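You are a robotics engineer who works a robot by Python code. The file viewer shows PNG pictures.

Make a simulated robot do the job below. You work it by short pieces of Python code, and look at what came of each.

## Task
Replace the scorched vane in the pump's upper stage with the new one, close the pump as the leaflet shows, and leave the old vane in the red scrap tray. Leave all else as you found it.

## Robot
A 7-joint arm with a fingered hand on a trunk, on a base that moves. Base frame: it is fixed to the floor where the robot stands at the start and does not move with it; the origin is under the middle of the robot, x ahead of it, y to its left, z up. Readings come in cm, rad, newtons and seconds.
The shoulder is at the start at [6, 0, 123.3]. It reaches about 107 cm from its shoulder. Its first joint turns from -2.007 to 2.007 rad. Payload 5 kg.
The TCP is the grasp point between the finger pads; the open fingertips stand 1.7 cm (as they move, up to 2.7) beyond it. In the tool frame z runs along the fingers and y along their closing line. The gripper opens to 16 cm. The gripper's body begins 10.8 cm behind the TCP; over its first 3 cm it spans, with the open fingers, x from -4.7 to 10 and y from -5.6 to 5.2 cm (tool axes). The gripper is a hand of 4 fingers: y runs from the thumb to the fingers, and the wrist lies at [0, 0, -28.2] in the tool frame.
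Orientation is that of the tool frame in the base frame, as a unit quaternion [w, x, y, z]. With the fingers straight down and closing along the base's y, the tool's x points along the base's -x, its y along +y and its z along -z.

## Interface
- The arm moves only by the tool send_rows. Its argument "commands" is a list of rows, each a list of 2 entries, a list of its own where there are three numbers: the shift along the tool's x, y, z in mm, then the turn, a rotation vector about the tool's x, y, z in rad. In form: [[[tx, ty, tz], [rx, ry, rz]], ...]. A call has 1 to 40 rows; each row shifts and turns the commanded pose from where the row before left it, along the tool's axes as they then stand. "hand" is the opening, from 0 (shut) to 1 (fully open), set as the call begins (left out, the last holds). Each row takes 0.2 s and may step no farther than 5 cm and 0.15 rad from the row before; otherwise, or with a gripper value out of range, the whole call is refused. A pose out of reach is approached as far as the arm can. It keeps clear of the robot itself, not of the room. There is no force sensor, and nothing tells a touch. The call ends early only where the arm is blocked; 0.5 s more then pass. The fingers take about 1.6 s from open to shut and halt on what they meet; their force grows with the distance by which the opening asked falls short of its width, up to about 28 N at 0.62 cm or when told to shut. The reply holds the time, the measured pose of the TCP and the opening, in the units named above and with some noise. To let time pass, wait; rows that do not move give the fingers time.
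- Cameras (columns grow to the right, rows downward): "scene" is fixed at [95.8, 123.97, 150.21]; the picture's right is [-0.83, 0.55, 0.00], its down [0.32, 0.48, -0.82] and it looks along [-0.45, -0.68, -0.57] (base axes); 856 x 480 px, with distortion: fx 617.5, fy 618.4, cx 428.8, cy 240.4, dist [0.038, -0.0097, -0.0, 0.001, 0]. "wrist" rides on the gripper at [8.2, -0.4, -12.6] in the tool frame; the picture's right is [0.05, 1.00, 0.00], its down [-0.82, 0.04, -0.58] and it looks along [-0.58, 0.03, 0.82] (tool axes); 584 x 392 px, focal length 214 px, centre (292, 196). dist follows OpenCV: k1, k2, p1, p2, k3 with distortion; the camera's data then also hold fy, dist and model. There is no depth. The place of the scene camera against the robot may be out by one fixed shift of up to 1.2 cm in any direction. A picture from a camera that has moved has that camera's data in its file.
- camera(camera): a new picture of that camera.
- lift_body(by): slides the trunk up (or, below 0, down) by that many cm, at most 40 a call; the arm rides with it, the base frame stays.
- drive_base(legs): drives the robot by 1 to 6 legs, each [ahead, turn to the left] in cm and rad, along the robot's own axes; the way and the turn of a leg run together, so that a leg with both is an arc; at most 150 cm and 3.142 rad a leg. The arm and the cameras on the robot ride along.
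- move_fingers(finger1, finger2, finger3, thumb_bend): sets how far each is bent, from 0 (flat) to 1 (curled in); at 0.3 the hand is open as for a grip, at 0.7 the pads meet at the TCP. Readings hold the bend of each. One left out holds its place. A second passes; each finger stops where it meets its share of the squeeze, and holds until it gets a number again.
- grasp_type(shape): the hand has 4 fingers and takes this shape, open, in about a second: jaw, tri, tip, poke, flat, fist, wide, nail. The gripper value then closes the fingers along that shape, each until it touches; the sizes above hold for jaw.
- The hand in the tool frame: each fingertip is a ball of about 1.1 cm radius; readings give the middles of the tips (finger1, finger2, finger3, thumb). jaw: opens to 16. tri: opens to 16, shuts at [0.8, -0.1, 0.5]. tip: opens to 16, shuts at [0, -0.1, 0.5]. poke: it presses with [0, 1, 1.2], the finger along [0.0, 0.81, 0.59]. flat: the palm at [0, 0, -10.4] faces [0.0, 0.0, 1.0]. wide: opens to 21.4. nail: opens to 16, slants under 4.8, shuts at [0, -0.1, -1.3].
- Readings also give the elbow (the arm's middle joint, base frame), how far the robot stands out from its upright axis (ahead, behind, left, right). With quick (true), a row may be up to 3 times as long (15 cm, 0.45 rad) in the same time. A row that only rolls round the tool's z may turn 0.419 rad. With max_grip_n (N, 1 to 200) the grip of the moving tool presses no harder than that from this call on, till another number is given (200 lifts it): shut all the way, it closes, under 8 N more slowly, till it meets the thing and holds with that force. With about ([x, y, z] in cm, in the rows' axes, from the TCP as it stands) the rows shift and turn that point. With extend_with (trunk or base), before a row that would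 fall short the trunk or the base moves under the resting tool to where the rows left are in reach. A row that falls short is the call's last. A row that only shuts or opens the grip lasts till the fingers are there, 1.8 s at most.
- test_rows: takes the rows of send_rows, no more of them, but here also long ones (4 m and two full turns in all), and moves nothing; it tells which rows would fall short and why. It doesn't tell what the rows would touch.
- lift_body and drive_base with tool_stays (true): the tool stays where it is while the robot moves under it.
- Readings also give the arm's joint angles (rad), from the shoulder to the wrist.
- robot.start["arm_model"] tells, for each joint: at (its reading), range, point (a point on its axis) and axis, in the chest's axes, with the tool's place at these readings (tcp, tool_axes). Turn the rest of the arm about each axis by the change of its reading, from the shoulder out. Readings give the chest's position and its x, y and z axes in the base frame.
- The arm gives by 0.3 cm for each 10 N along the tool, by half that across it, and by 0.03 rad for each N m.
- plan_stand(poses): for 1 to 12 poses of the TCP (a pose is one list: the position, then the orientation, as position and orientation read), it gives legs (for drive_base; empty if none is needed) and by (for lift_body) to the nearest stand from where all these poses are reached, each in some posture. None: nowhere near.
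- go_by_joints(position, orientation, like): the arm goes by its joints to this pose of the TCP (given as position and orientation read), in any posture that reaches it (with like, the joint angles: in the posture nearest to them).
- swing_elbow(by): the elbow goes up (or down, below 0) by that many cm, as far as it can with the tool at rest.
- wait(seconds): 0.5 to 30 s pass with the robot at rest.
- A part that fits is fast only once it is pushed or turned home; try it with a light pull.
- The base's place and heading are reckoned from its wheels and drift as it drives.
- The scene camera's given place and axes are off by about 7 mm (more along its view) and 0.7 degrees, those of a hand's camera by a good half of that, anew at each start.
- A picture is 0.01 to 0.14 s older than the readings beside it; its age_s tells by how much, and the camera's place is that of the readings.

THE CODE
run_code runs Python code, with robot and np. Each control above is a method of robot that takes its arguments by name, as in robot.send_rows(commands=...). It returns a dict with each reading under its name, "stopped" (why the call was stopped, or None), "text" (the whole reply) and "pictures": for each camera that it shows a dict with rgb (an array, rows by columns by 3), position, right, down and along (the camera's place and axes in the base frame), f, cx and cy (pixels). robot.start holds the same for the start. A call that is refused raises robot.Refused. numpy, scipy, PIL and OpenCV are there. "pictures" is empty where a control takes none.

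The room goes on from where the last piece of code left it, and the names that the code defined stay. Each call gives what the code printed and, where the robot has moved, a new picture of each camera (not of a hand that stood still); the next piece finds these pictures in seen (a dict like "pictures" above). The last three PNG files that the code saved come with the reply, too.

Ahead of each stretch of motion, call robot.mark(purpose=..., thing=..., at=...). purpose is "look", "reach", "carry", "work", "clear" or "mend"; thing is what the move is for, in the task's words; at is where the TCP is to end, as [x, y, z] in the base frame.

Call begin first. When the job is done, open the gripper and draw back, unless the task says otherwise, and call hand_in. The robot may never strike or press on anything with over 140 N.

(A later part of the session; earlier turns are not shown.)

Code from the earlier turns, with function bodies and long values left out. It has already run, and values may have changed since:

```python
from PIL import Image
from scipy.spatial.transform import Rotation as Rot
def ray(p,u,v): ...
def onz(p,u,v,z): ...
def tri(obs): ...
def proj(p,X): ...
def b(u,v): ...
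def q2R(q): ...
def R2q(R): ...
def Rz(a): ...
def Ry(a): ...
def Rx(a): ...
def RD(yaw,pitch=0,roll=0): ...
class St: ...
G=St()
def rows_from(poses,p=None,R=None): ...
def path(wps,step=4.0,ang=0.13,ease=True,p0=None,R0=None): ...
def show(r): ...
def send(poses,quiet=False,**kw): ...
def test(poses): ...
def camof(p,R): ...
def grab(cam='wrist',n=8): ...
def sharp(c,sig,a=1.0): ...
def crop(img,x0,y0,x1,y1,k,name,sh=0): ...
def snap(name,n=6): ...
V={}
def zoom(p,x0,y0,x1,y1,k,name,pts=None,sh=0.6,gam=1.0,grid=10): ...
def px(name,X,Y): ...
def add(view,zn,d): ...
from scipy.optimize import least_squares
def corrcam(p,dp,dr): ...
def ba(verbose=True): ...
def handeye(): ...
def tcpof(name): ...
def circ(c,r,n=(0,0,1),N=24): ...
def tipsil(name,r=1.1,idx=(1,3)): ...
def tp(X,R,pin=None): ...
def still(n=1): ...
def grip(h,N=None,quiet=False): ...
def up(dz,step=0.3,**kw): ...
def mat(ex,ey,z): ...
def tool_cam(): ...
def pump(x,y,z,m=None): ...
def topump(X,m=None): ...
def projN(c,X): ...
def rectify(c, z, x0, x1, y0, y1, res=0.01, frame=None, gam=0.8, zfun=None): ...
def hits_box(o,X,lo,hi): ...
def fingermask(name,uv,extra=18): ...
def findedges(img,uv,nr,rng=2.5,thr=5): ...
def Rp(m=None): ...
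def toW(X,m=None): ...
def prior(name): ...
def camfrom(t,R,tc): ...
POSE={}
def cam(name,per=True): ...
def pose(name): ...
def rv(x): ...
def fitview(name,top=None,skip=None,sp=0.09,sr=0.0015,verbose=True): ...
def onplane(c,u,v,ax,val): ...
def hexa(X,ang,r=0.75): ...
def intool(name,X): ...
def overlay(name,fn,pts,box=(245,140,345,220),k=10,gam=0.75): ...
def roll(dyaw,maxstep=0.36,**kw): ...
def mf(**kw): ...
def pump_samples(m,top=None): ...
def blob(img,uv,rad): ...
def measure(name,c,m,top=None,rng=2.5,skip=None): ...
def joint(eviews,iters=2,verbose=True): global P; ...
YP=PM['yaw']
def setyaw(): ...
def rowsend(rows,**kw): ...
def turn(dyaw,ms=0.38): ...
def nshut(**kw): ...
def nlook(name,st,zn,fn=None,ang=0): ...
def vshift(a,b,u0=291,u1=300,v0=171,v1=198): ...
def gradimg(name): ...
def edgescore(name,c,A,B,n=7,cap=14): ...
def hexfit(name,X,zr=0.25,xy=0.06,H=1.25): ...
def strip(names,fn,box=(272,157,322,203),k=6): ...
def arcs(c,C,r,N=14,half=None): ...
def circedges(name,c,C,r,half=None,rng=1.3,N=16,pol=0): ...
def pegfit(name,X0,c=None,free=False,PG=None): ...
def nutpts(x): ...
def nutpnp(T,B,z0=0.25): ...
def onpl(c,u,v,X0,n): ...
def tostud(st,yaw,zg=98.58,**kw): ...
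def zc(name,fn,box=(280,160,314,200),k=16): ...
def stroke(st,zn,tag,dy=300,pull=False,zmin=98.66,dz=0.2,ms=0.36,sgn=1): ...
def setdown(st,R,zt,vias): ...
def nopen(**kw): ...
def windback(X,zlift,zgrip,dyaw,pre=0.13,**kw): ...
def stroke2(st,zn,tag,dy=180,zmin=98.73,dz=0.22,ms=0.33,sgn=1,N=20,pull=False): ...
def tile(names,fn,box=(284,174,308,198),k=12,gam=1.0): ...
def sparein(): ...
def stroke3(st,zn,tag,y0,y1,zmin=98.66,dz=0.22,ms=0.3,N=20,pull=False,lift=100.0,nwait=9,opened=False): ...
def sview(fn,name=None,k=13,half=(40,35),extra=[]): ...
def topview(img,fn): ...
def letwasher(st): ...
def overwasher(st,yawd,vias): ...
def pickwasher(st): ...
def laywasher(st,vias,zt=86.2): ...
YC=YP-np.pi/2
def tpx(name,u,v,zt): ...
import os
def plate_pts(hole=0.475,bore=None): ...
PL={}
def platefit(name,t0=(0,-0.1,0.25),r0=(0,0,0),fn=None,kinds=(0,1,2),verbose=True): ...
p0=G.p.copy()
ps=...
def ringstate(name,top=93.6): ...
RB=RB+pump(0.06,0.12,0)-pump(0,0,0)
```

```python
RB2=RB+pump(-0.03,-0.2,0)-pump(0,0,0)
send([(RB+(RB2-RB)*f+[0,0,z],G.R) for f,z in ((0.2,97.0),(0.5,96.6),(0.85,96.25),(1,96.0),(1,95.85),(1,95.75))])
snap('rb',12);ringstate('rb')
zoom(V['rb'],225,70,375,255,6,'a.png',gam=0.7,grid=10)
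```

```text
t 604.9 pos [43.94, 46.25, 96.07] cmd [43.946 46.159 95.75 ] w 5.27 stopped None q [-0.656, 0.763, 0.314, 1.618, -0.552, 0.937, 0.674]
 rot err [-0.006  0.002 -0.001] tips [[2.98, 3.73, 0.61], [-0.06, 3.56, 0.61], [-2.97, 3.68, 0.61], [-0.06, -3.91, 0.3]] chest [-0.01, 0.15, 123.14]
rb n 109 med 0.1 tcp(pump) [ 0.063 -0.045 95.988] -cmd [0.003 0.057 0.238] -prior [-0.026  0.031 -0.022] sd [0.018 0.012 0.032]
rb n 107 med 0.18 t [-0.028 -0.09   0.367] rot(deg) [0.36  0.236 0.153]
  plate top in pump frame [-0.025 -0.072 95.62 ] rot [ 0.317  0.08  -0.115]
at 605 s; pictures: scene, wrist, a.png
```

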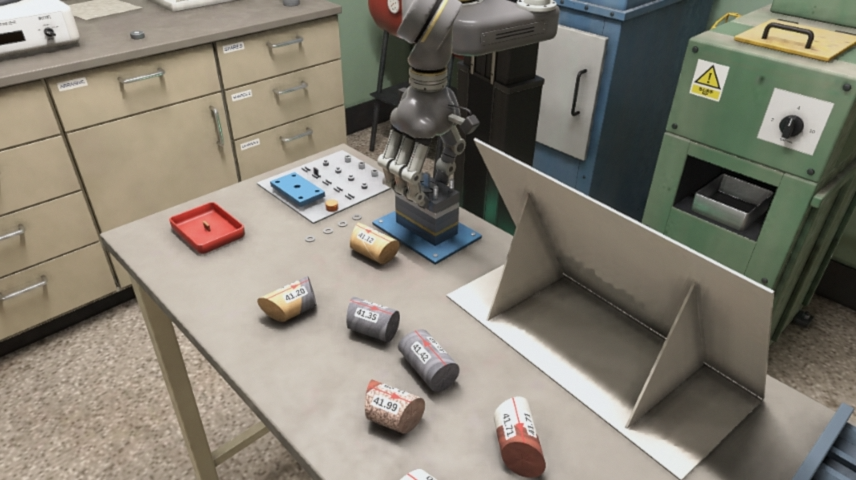

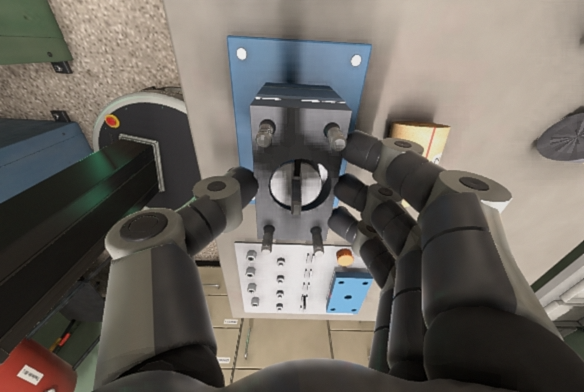

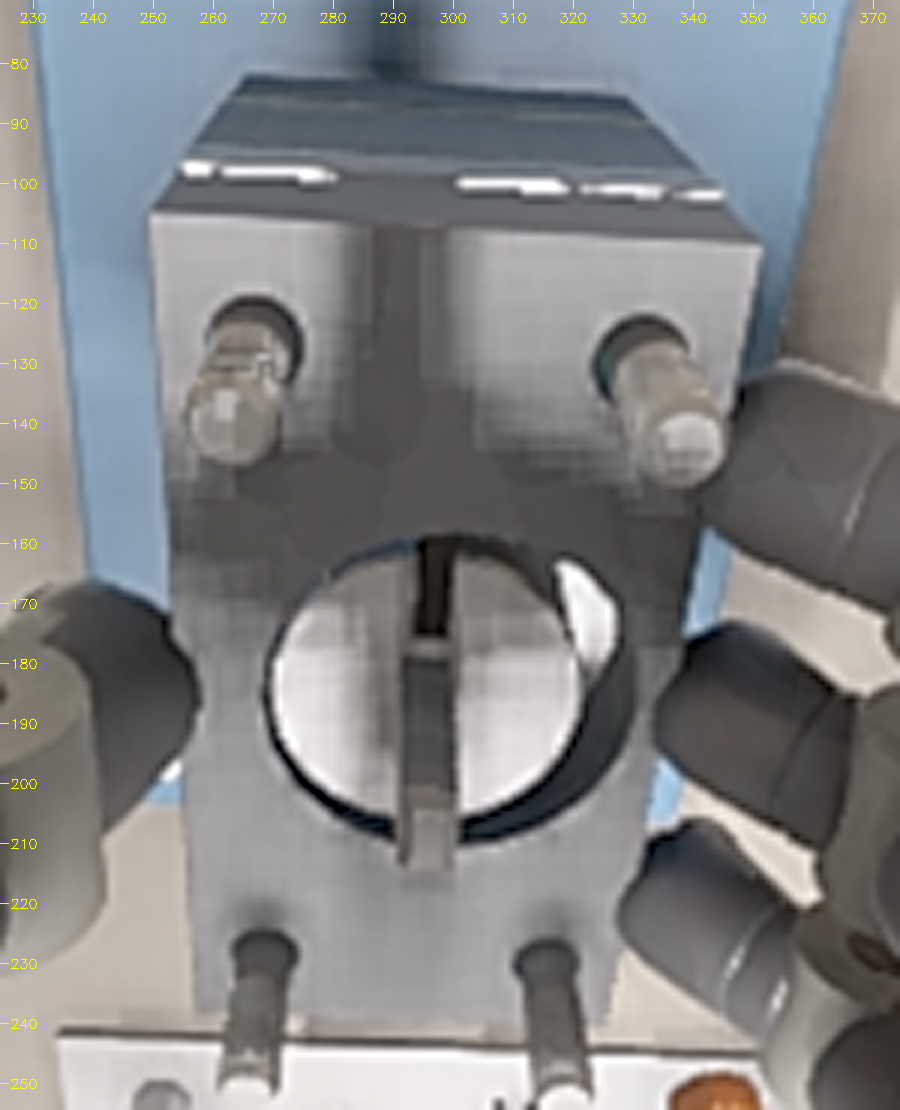

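```python
tc=tool_cam()
ex=np.array([1.,0,0])
for nm,uv,x in [('nail closed thumb',(232,189),1.4),('nail closed finger',(353,194),1.15),('nail open1.7 thumb',(219,188),1.4),('nail open1.7 finger',(371,197),1.15),('nail closed thumb2',(155,225),1.5),('nail closed finger2',(421,235),1.15)]:
    print(nm,onpl(tc,*uv,np.array([x,0,0]),ex))
tipv=[k for k in V if V[k]['r'].get('shape')=='tip']
print([(k,V[k]['r']['gripper_width']) for k in tipv][:60])
# new vane
for k in ('d2','d3','capm','cap1','t0','v3','v0'):
    c=cam(k);print(k,proj(c,pump(3.2,-29.8,88.4)),topump(c['position']))
```

```text
nail closed thumb [ 1.4   -3.689 -2.36 ]
nail closed finger [ 1.15   3.182 -1.985]
nail open1.7 thumb [ 1.4   -4.413 -2.314]
nail open1.7 finger [ 1.15   4.168 -2.218]
nail closed thumb2 [ 1.5   -6.204 -5.512]
nail closed finger2 [ 1.15   5.606 -5.167]
[('in1', 15.88), ('cap1', 4.67), ('cap2', 3.64), ('cap3', 2.09), ('cap4', 2.09), ('capm', 2.09), ('capd', 2.09), ('capd2', 3.41), ('n1a', 2.55), ('n1b', 2.61), ('n1c', 1.02), ('n1d', 0.8), ('n1e', 0.77), ('n1f', 2.36), ('n1g', 2.4), ('n1h', 0.49), ('n1i', 0.47), ('n1j', 0.39), ('n1k', 2.23), ('g1a', 2.17), ('g1b', 0.53), ('g2c', 1.84), ('g2d', 1.27), ('h0a', 2.07), ('h0b', 0.88), ('h0c', 0.87), ('h0d', 0.87), ('h7a', 2.04), ('h7b', 0.95), ('h70', 0.99), ('h71', 0.99), ('h72', 0.99), ('h73', 0.99), ('h74', 0.99), ('h8b', 1.06), ('h9b', 0.93), ('h10b', 0.9), ('h11b', 1.05), ('h12b', 1.05)]
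d2 [61.13  77.971] [ -9.593 -24.826 100.812]
d3 [116.936 143.571] [-10.004 -28.762 100.676]
capm [235.817 273.548] [  8.111  -9.777 102.327]
cap1 [302.077 272.53 ] [ -0.992   8.023 115.31 ]
t0 [303.884 291.243] [ -0.72    8.007 111.527]
v3 [303.147 282.54 ] [ -0.579   6.407 111.923]
v0 [304.51  267.532] [ -0.533   2.126 112.079]
at 605 s; pictures: none, as the robot has not moved
```

```python
ims=[]
for k in ('d2','d3','capm','c3','t9','o2'):
    c=cam(k);u,v=proj(c,pump(3.2,-29.8,87.4)).astype(int)
    x0=max(0,u-32);y0=max(0,v-28)
    zoom(V[k],x0,y0,x0+64,y0+56,7,'tmp.png',[tuple(proj(c,pump(3.2,-29.8+dy,z))) for dy in(-.65,.65) for z in (86.4,88.4)],gam=0.7)
    ims.append(np.array(Image.open('tmp.png')))
Image.fromarray(np.vstack([np.hstack(ims[:3]),np.hstack(ims[3:])])).save('a.png');os.remove('tmp.png')
zoom(V['n1j'],190,140,400,260,5,'b.png',gam=0.7)
print(V['n1j']['r']['fingertips'])
```

```text
[[2.95, 9.52, 0.39], [0.02, 1.23, 0.51], [-3.02, 9.41, 0.46], [0.0, -1.34, 0.36]]
at 605 s; pictures: a.png, b.png
```

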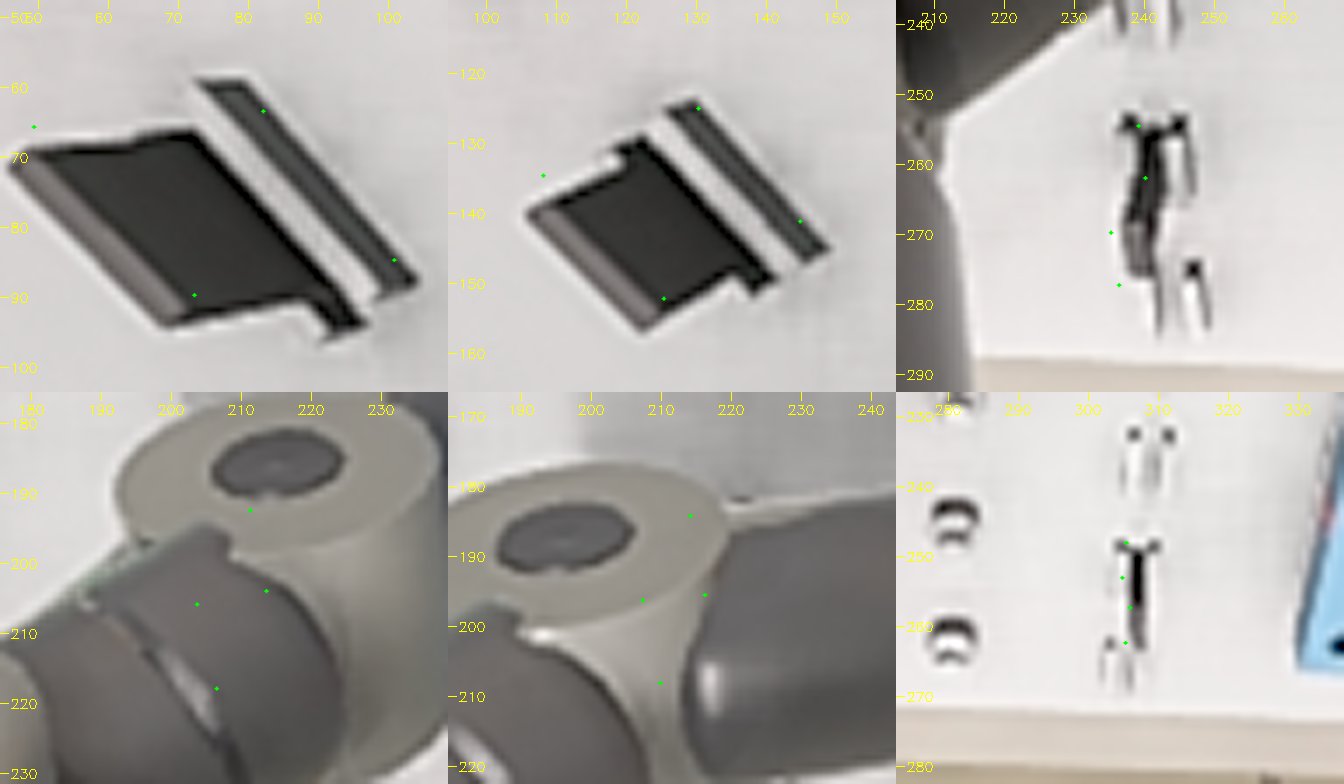

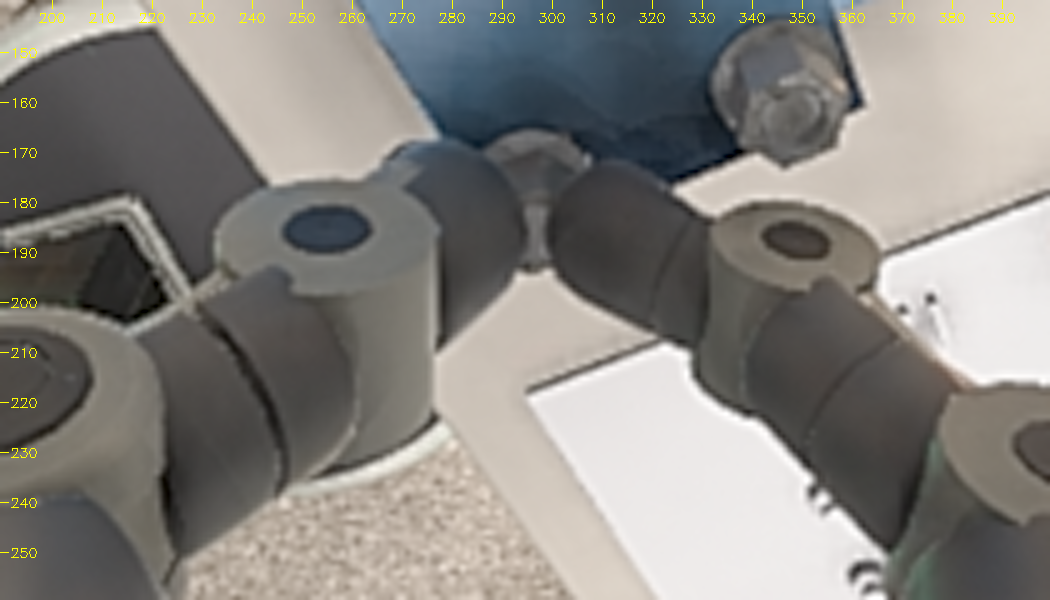

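```python
robot.mark(purpose='clear',thing='upper ring of the pump',at=[float(x) for x in pump(0.2,-8.5,99.8)])
send([(G.p+[0,0,0.1],G.R),(G.p+[0,0,0.2],G.R)],hand=0.46,quiet=True)
send(path([(G.p+[0,0,2.0],None),(pump(0.1,-3,99.3),None),(pump(0.25,-8.5,99.3),None)],step=3.0),quiet=True)
NVP=pump(3.5,-29.7,88.6)
robot.mark(purpose='reach',thing='new vane',at=[float(x) for x in NVP])
G.last=robot.grasp_type(shape='tip')
snap('o3',20);fitview('o3',top=95.62)
zoom(V['o3'],255,0,345,90,11,'a.png',gam=0.9,grid=10,sh=0.3)
print([ (j['range']) for j in robot.start['arm_model']['joints']] if 'joints' in robot.start['arm_model'] else robot.start['arm_model'])
RV=RD(YP+np.pi/2)@Rx(np.radians(-3.5))
ps=path([(pump(1.5,-16,99),RD(YC+1.2)),(pump(3.3,-27,95.5),RD(YC+2.7)),(pump(3.5,-29.7,92),RV)],step=3.5)
test(ps)
```

```text
o3 n 67 med 0.23 tcp(pump) [ 0.289 -8.333 99.572] -cmd [0.009 0.172 0.272] -prior [ 0.007 -0.021  0.143] sd [0.019 0.078 0.049]
{'at': [-0.53041, 0.27297, -0.61226, 1.95023, -0.12182, 1.14284, -2.05303], 'range': [[-1.95477, 1.95477], [-0.31416, 2.70526], [-2.56563, 2.56563], [0.03491, 2.56563], [-2.86234, 2.86234], [-2.86234, 2.86234], [-3.00197, 3.00197]], 'point': [[5.99, -0.01, -9.99], [5.99, -0.01, 0.01], [8.69, 1.57, 11.18], [18.83, 4.88, 36.39], [31.36, 3.47, 32.54], [53.15, -0.29, 17.53], [53.15, -0.29, 10.53]], 'axis': [[0.0, 0.0001, -1.0], [-0.5059, 0.8626, 0.0], [0.2325, 0.1363, 0.963], [0.0635, 0.9859, -0.1548], [0.8153, -0.1407, -0.5616], [0.4018, 0.7675, -0.4995], [-0.0001, 0.001, -1.0]], 'slides': [False, False, False, False, False, False, False], 'tcp': [53.15, -0.27, -10.65], 'tool_axes': [[-1.0, 0.0004, 0.0001], [0.0004, 1.0, 0.001], [-0.0001, 0.001, -1.0]]}
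25 every row is in reach
fingertips at the last pose, as now bent (base frame): [[41.4, 12.7, 93.7], [43.6, 16.1, 91.9], [40.2, 18.6, 93.9], [61.5, 19.3, 91.0]]
at 608 s; pictures: scene, wrist, a.png
```

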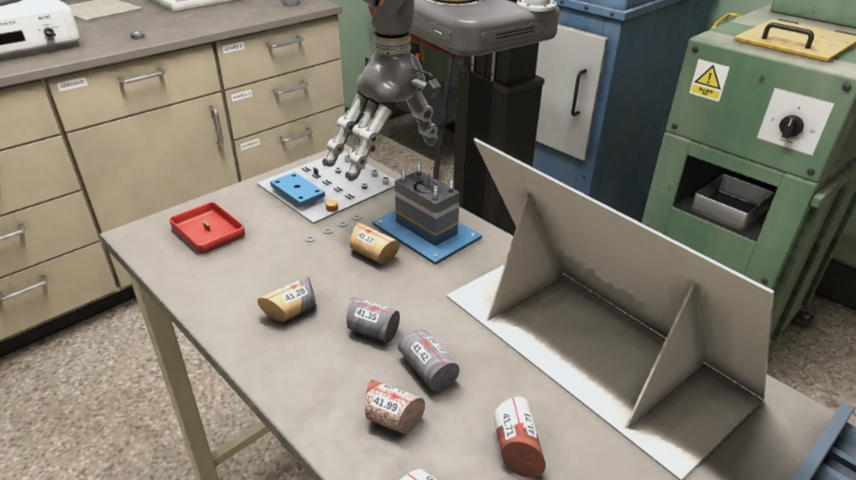

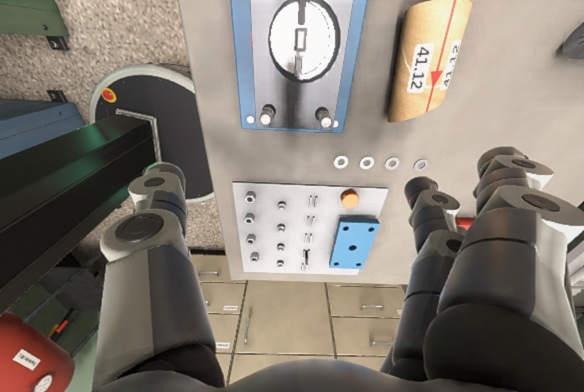

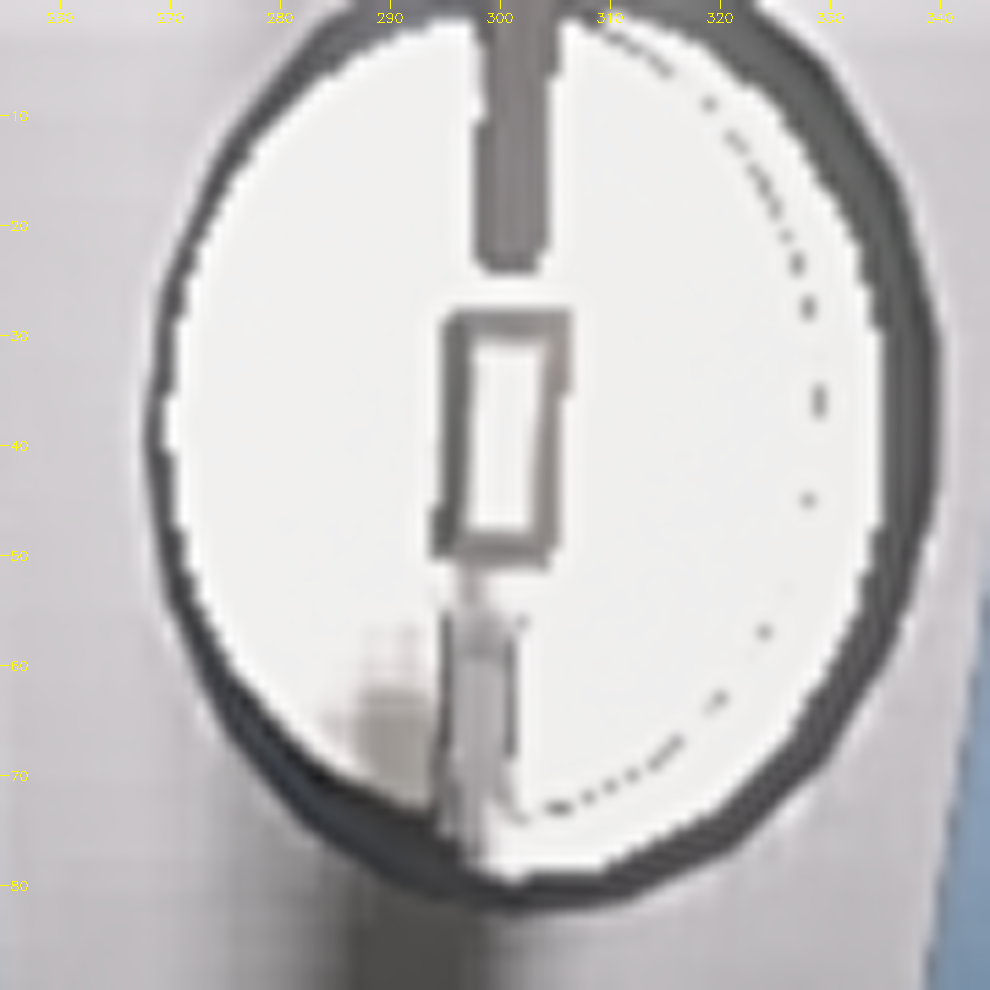

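```python
c=cam('o3')
for nm,uv in dict(sIL=(294.5,55),sIR=(302,55.3),sOL=(293.7,73.5),sOR=(301,73),bore=(297,81.8),boreM=(303,82.5),shBL=(293.6,50.4),shBR=(304.6,51),shTL=(294.7,27.7),shTR=(306.3,27.7),gin=(301,24.3)).items():
    print(nm,topump(onz(c,*uv,95.6 if 'sh' not in nm else 98.1)))
ps=path([(pump(1.5,-16,99),RD(YC+1.2)),(pump(3.3,-27,95.5),RD(YC+2.7)),(pump(3.5,-29.7,91.3),RV)],step=3.5,ang=0.145)
send(ps,hand=0.11);G.yaw=YP+np.pi/2
snap('u0',14)
c=cam('u0')
zoom(V['u0'],255,125,345,215,10,'a.png',[tuple(proj(c,pump(3.5+dx,-29.7+dy,z))) for dx in(-.18,.18) for dy in(-.65,.65) for z in (86.37,88.37)],gam=0.7)
S2=sview('b.png',k=12,half=(42,44))
```

```text
sIL [-0.23  -0.795 95.6  ]
sIR [ 0.243 -0.788 95.6  ]
sOL [-0.227 -1.814 95.6  ]
sOR [ 0.251 -1.762 95.6  ]
bore [ 0.02  -2.289 95.6  ]
boreM [ 0.426 -2.311 95.6  ]
shBL [-0.318 -0.511 98.1  ]
shBR [ 0.264 -0.509 98.1  ]
shTL [-0.313  0.434 98.1  ]
shTR [ 0.269  0.463 98.1  ]
gin [ 0.069  0.736 95.6  ]
t 613.3 pos [52.41, 17.76, 91.15] cmd [52.53  17.621 91.3  ] w 1.66 stopped None q [0.267, 0.871, 0.789, 1.909, -1.082, 0.934, -2.567]
 rot err [ 0.002 -0.002 -0.005] tips [[2.99, 12.37, -1.35], [-0.09, 1.92, 0.62], [-3.01, 12.47, -1.59], [0.0, -2.12, 0.38]] chest [-0.12, -0.0, 123.37]
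at 613 s; pictures: scene, wrist, a.png, b.png
```

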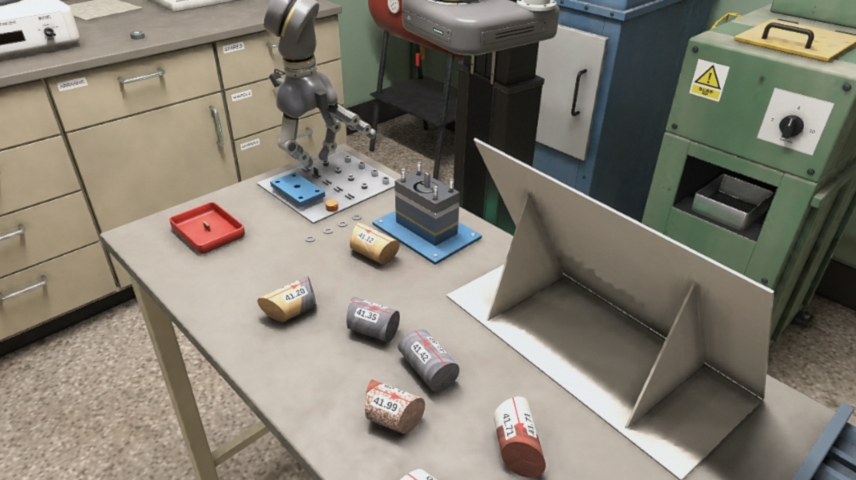

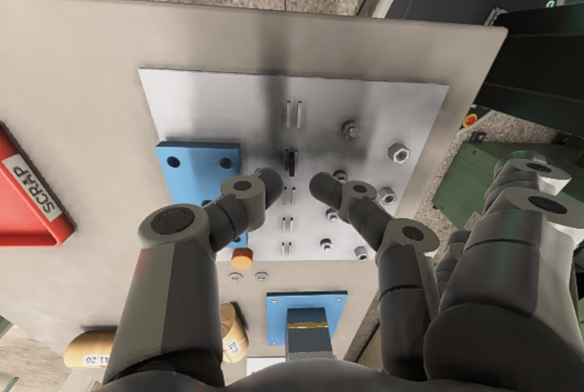

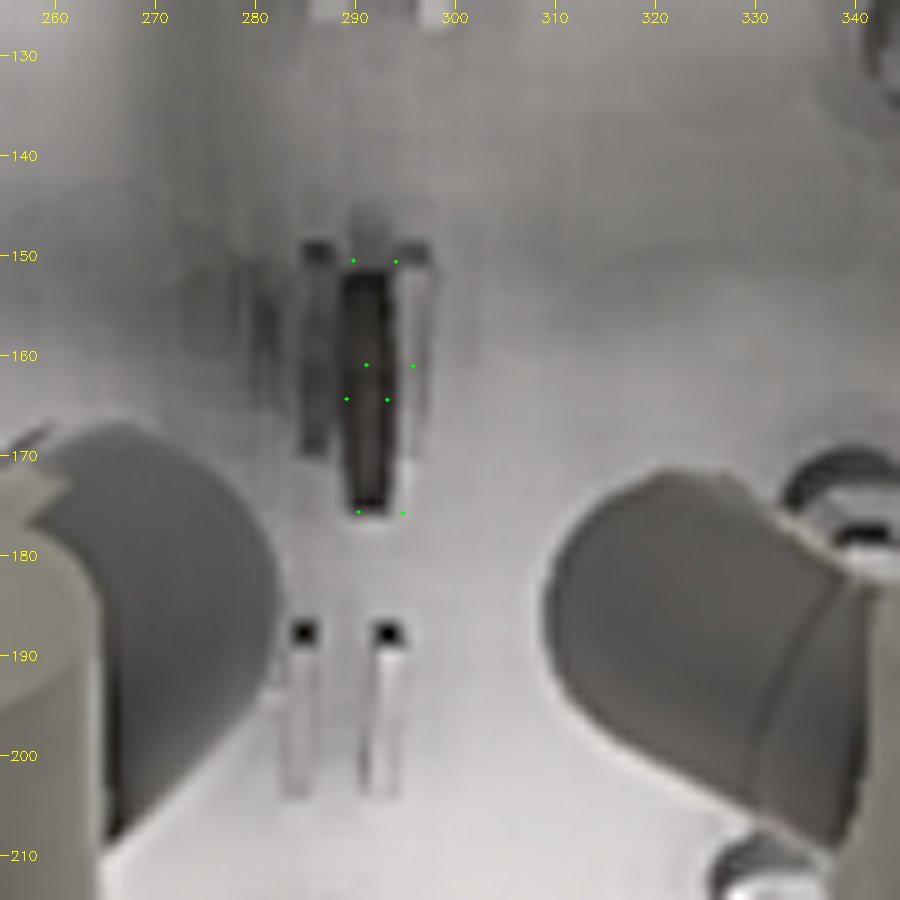

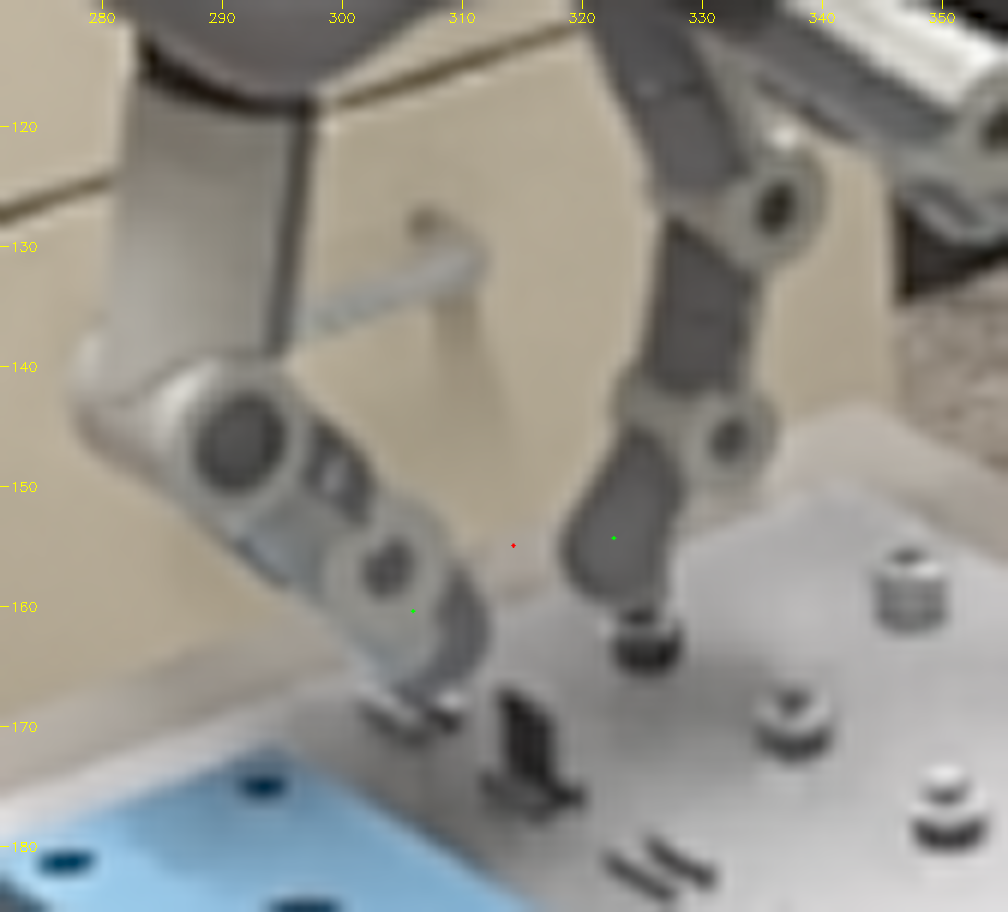

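```python
def coverfit(name,X0,vismask=None,fn=None,box=None):
    # pose of the cover (top centre) in the world by the view's prior pose
    X,T,K=plate_pts();c=cam(name);img=V[name]['rgbf'];x=np.zeros(6)
    W=lambda x,X:X0+x[:3]+X@(rv(x[3:])@Rz(YP)).T
    for rng in(4,2.5,1.4,1.2):
        uv=projN(c,W(x,X));d=projN(c,W(x,X+0.01*T))-uv;d/=np.linalg.norm(d,axis=1)[:,None];nr=np.c_[-d[:,1],d[:,0]]
        vis=vismask(uv,X,K);idx=np.where(vis)[0];off,ok=findedges(img,uv[idx],nr[idx],rng,thr=4);idx=idx[ok];q=uv[idx]+off[ok,None]*nr[idx];n=nr[idx]
        f=lambda x:np.r_[((projN(c,W(x,X[idx]))-q)*n).sum(1)/0.3,x[3:5]/0.003,x[5]/0.02]
        sol=least_squares(f,x,loss='soft_l1',f_scale=0.8,x_scale=[.1]*3+[.01]*3);x=sol.x
    sd=np.sqrt(np.diag(np.linalg.inv(sol.jac.T@sol.jac)))
    print(name,len(idx),'cover top',topump(X0+x[:3]),'rot',np.degrees(x[3:]),'sd',sd[:3])
    if fn: zoom(V[name],*box,6,fn,[tuple(p) for p in projN(c,W(x,X[idx]))],gam=0.7)
    return X0+x[:3]
X0=pump(10.45,-26.0,88.5)
Cu=coverfit('u0',X0,lambda uv,X,K:((uv[:,1]<172)|((uv[:,0]<205)&(uv[:,1]<200))),fn='a.png',box=(140,120,320,270))
Ct=coverfit('t9',X0,lambda uv,X,K:~((uv[:,1]>172)&((uv[:,0]<263)|(uv[:,0]>327))),fn='b.png',box=(170,20,350,230))
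Cc=coverfit('c6',X0,lambda uv,X,K:np.ones(len(uv),bool))
```

```text
u0 65 cover top [ 10.581 -26.042  88.453] rot [-0.054 -0.004 -0.294] sd [0.02  0.021 0.039]
t9 131 cover top [ 10.518 -26.036  88.459] rot [ 0.325  0.136 -0.347] sd [0.005 0.007 0.019]
c6 147 cover top [ 10.44  -26.063  88.53 ] rot [ 0.264 -0.019 -0.243] sd [0.004 0.007 0.014]
at 613 s; pictures: a.png, b.png
```

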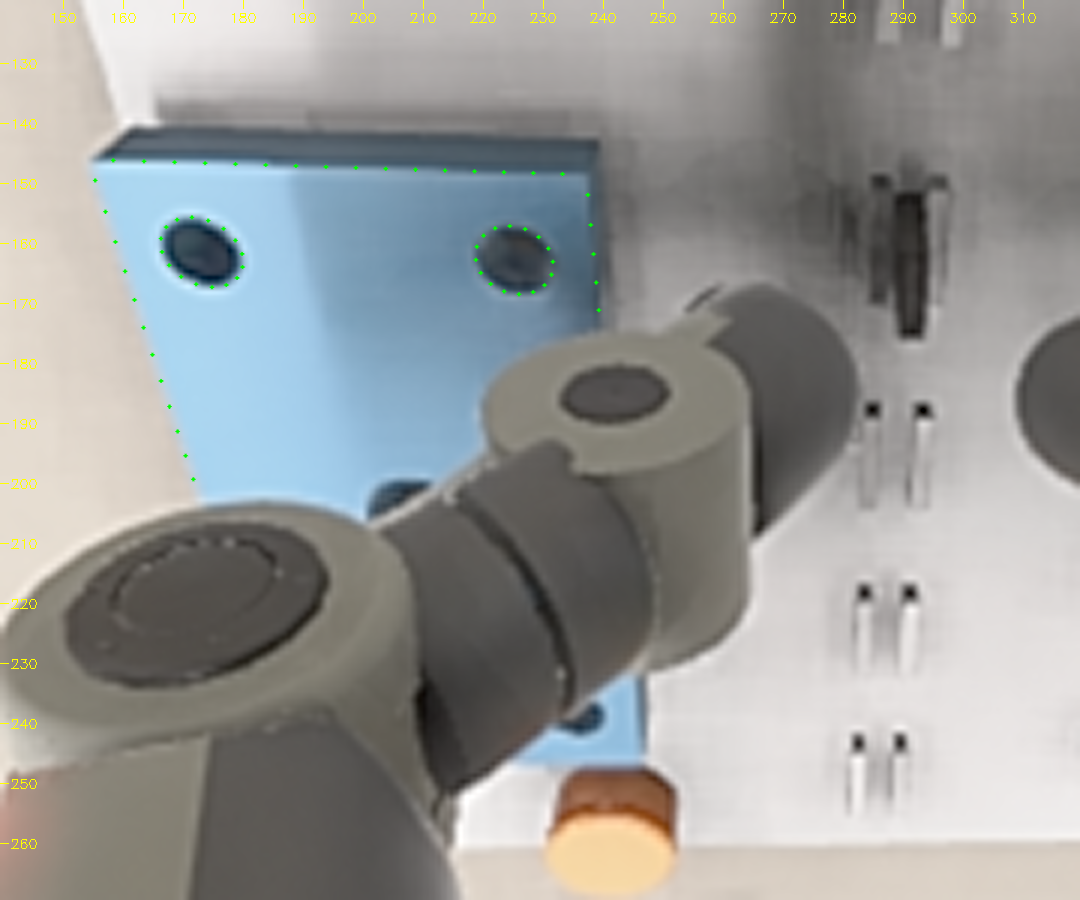

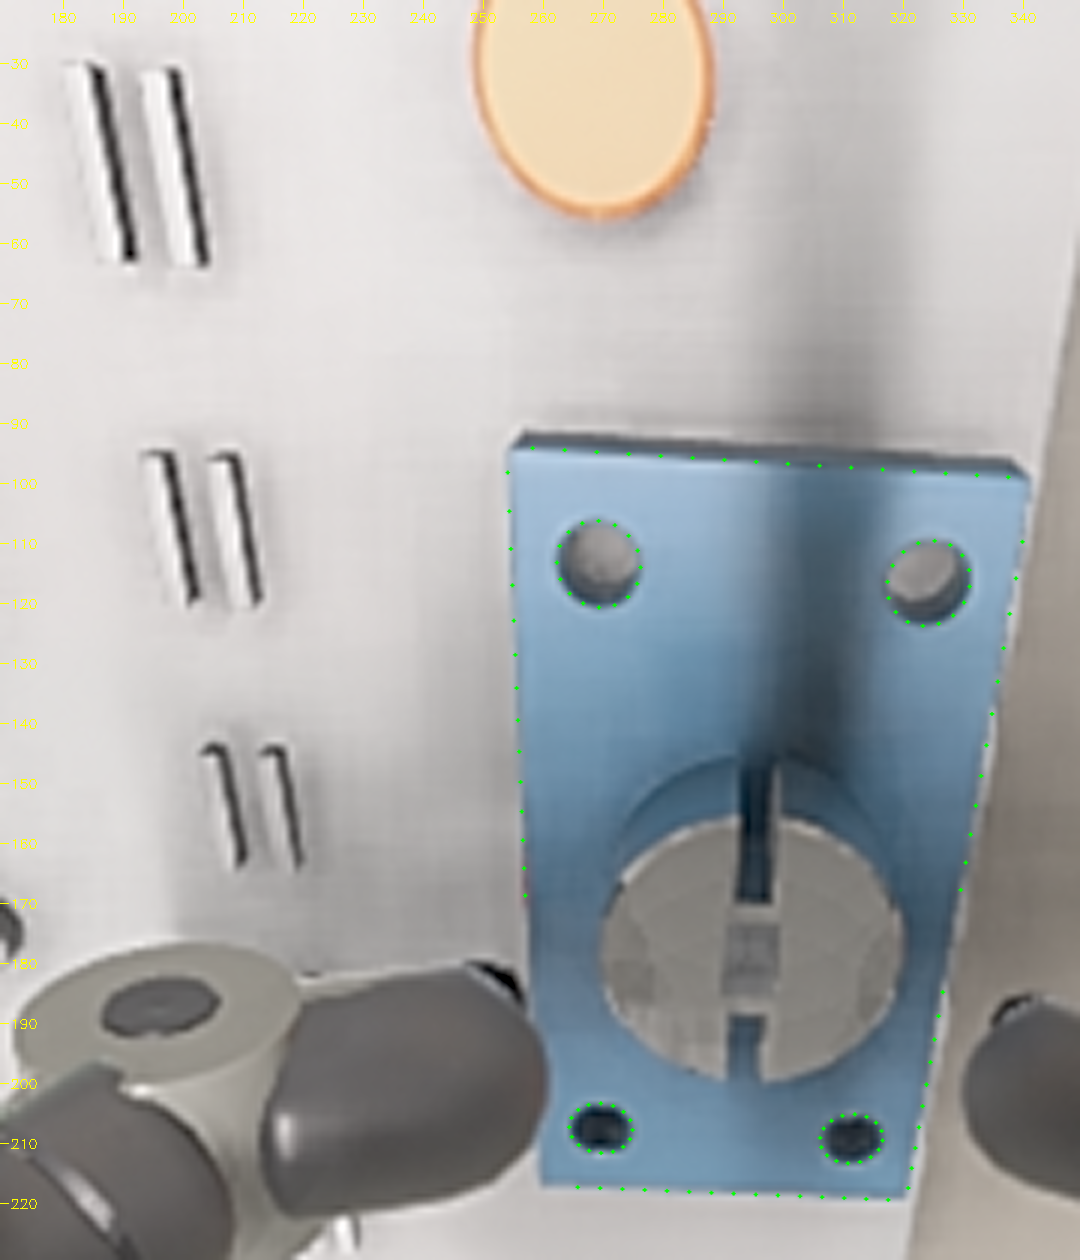

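```python
cu=cam('u0');ct=cam('t9');ct=dict(ct,position=ct['position']+(Cu-Ct))
for nm,a,b in [('h3 +y end top',(292.5,204.5),(205.0,145.2)),('h3 -y end top',(293.3,189.2),(208.0,164.0)),('h2 -y end top',(291.1,219.6),(199.8,120.3)),('h2 +y end top',(290.5,231.2),(195.3,95.8))]:
    X,r=tri([(cu,*a),(ct,*b)]);print(nm,topump(X),r)
    if nm=='h3 -y end top': X3=X
ey=pump(0,1,0)-pump(0,0,0)
print('rib foot',topump(onpl(cu,293.3,186.5,X3,ey)))
for z in (86.25,86.35,86.45):
    print(z,'foot',topump(onz(cu,291.1,151.5,z)),'top far',topump(onz(cu,291.3,176,z+2.0)))
print(topump(pose('u0')[0]))
```

```text
h3 +y end top [  3.259 -25.068  86.946] [0.05, 0.05]
h3 -y end top [  3.236 -26.794  86.901] [0.01, 0.01]
h2 -y end top [  3.256 -23.091  86.924] [0.01, 0.01]
h2 +y end top [  3.234 -21.38   86.849] [0.02, 0.02]
rib foot [  3.194 -26.794  86.447]
86.25 foot [  3.561 -30.216  86.25 ] top far [  3.592 -28.955  88.25 ]
86.35 foot [  3.568 -30.259  86.35 ] top far [  3.6   -29.012  88.35 ]
86.45 foot [  3.576 -30.302  86.45 ] top far [  3.609 -29.07   88.45 ]
[  3.429 -29.597  91.222]
at 613 s; pictures: none, as the robot has not moved
```

```python
NB=pump(3.64,-29.83,0)
send([(NB+[0,0,z],G.R) for z in (90.4,89.6,89.05,88.75,88.68)])
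snap('u1',16)
Cu1=coverfit('u1',Cu,lambda uv,X,K:((uv[:,1]<170)|((uv[:,0]<205)&(uv[:,1]<198))))
t,R=pose('u1');t=t+(Cu-Cu1);print('tcp',topump(t))
c=camfrom(t,R,tool_cam())
for z in (86.42,):
    pts=[tuple(proj(c,pump(3.59+dx,-29.66+dy,z))) for dx in(-.18,.18) for dy in(-.65,.65) for z in (86.42,88.39)]
zoom(V['u1'],260,145,335,215,13,'a.png',pts,gam=0.7)
for i in (1,3): print(topump(t+R@np.array(G.last['fingertips'][i])))
S2=sview('b.png',k=16,half=(32,34))
```

```text
t 614.7 pos [52.61, 17.7, 88.63] cmd [52.69  17.518 88.68 ] w 1.66 stopped None q [0.251, 0.923, 0.764, 1.895, -1.127, 0.904, -2.527]
 rot err [ 0.    -0.001 -0.005] tips [[2.99, 12.37, -1.35], [-0.09, 1.92, 0.62], [-3.01, 12.47, -1.59], [0.0, -2.12, 0.38]] chest [-0.12, 0.01, 123.33]
u1 38 cover top [ 10.579 -26.013  88.235] rot [0.008 0.019 0.033] sd [0.029 0.033 0.05 ]
tcp [  3.593 -29.809  88.814]
[  1.639 -29.724  88.311]
[  5.686 -29.801  88.307]
at 615 s; pictures: scene, wrist, a.png, b.png
```

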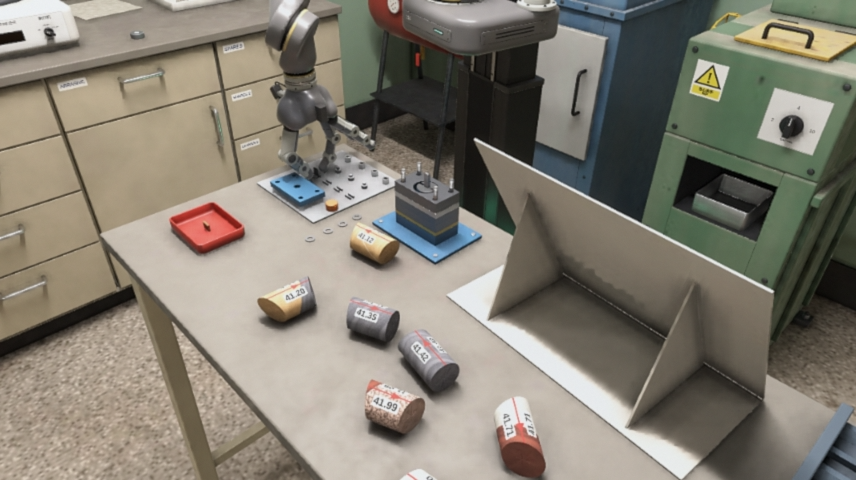

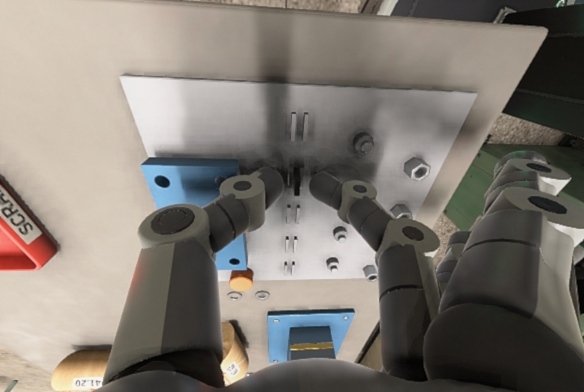

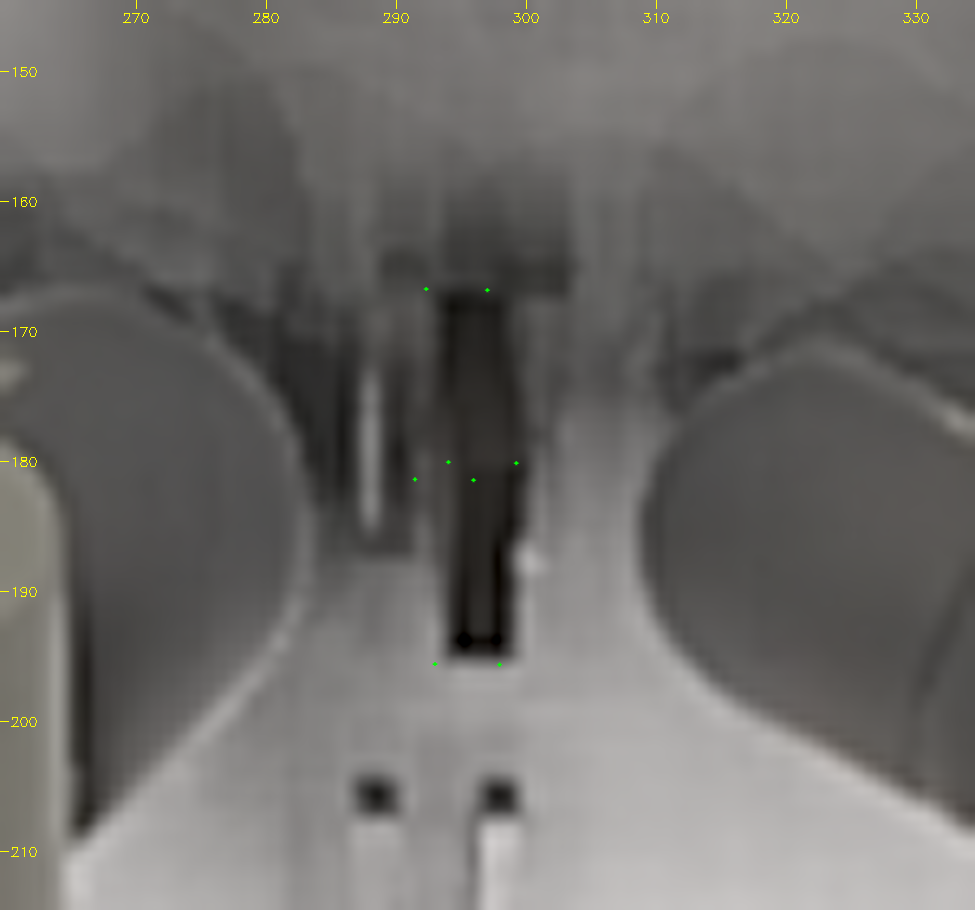

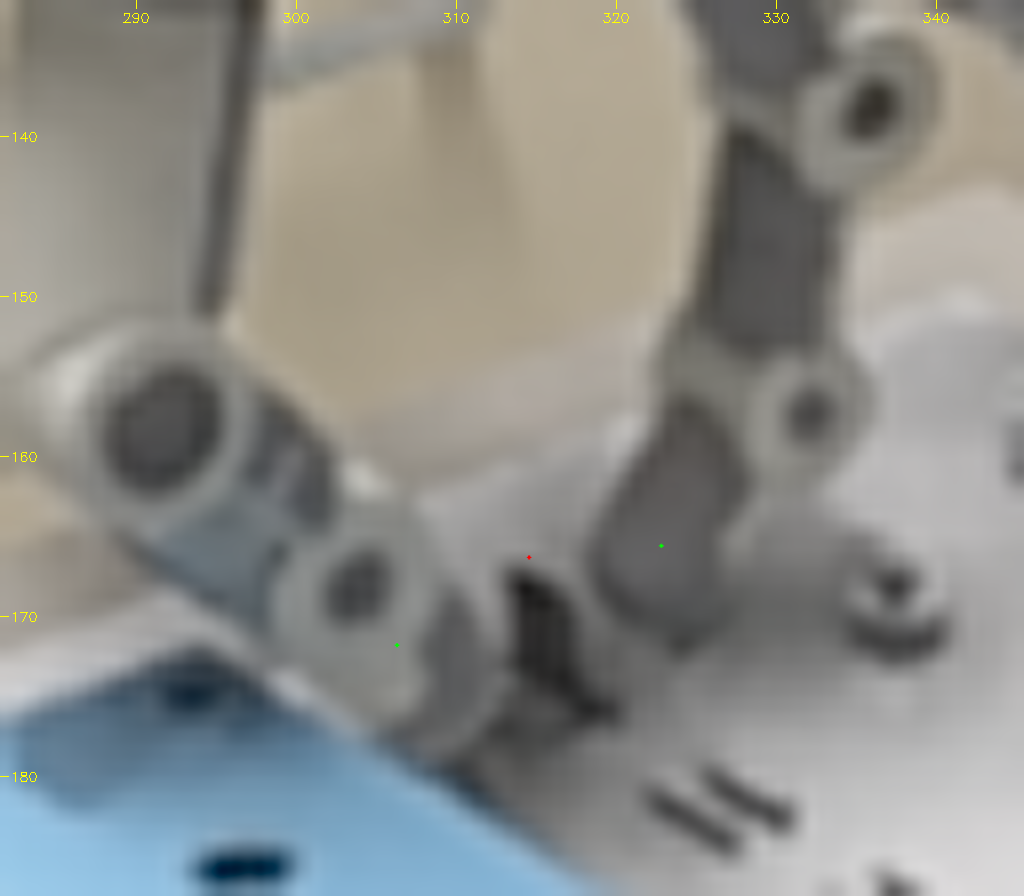

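```python
cu=cam('u0')
def reg(a,b,segs,ca=None):
    # segs: list of (uv0,uv1,z,n): straight edges seen in view a, on level z; gives the pose of view b
    ca=ca or cam(a);X=[];T=[]
    for p,q,z,n in segs:
        p=np.array(p,float);q=np.array(q,float);uv=p+np.linspace(0.08,0.92,n)[:,None]*(q-p);d=(q-p)/np.linalg.norm(q-p);nr=np.tile([-d[1],d[0]],(n,1))
        off,ok=findedges(V[a]['rgbf'],uv,nr,2.0,thr=4)
        D=onz(ca,*q,z)-onz(ca,*p,z);D/=np.linalg.norm(D)
        for w in (uv+off[:,None]*nr)[ok]: X.append(onz(ca,*w,z));T.append(D)
    X=np.array(X);T=np.array(T);t0,R0=prior(b);tc=tool_cam();x=np.zeros(6);cc=lambda x:camfrom(t0+x[:3],rv(x[3:])@R0,tc)
    for rng in(2.5,1.5,1.2):
        uv=projN(cc(x),X);d=projN(cc(x),X+0.01*T)-uv;d/=np.linalg.norm(d,axis=1)[:,None];nr=np.c_[-d[:,1],d[:,0]]
        off,ok=findedges(V[b]['rgbf'],uv,nr,rng,thr=4);ok&=~fingermask(b,uv);q=(uv+off[:,None]*nr)[ok]
        f=lambda x:np.r_[((projN(cc(x),X[ok])-q)*nr[ok]).sum(1)/0.3,x[:3]/0.15,x[3:]/0.002]
        sol=least_squares(f,x,loss='soft_l1',f_scale=0.8,x_scale=[.1]*3+[.002]*3);x=sol.x
    sd=np.sqrt(np.diag(np.linalg.inv(sol.jac.T@sol.jac)))
    POSE[b]=(t0+x[:3],rv(x[3:])@R0);print(b,ok.sum(),'med',np.median(np.abs(sol.fun[:-6]*.3)).round(2),'tcp',topump(POSE[b][0]),'sd',sd[:3])
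SEG=[((139,68),(449,85),86.42,40),((139,69),(160,138),86.42,14),((449,85),(423,145),86.42,14),((156,146),(237,148.4),88.45,16),((155.5,147),(171,198),88.45,12),((253,260.6),(360,260.6),86.42,16),((267,292),(348,292),86.65,12)]
reg('u0','u1',SEG)
t,R=pose('u1');c=cam('u1')
for i in (1,3): print(topump(t+R@np.array(G.last['fingertips'][i])))
print('foot',topump(onz(c,296,166.8,86.42)),'top near',topump(onz(c,296.8,180.3,88.39)),'top far',topump(onz(c,296.6,195,88.39)))
print(tri([(cu,291.3,176),(c,296.6,195)]))
```

```text
u1 74 med 0.15 tcp [  3.668 -29.738  88.677] sd [0.02  0.006 0.01 ]
[  1.714 -29.649  88.174]
[  5.761 -29.732  88.17 ]
foot [  3.575 -30.306  86.42 ] top near [  3.666 -30.305  88.39 ] top far [  3.603 -29.087  88.39 ]
(array([52.44 , 18.494, 88.018]), [0.01, 0.01])
at 615 s; pictures: none, as the robot has not moved
```

```python
NB2=NB+pump(-0.03,-0.05,0)-pump(0,0,0)
send([(NB2+[0,0,88.62],G.R)],quiet=True)
snap('u2',8);reg('u0','u2',SEG)
SLP=pump(0.0,-1.55,97.6)
robot.mark(purpose='carry',thing='new vane',at=[float(x) for x in SLP])
send(still(4)+[(NB2+[0,0,z],G.R) for z in (88.85,89.3,90.0,91.0,92.0)],hand=0,max_grip_n=10)
snap('u3',20)
zoom(V['u3'],270,150,325,210,16,'a.png',gam=0.6)
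S2=sview('b.png',k=16,half=(32,40))
```

```text
u2 74 med 0.2 tcp [  3.584 -29.828  88.667] sd [0.021 0.007 0.009]
t 618.4 pos [52.52, 17.63, 92.05] cmd [52.669 17.463 92.   ] w 0.02 stopped None q [0.284, 0.862, 0.808, 1.911, -1.086, 0.955, -2.576]
 rot err [ 0.003 -0.001 -0.002] tips [[2.93, 9.53, 0.54], [0.0, 0.95, 0.61], [-2.96, 9.51, 0.54], [0.0, -1.22, 0.45]] chest [-0.11, -0.0, 123.32]
at 618 s; pictures: scene, wrist, a.png, b.png
```

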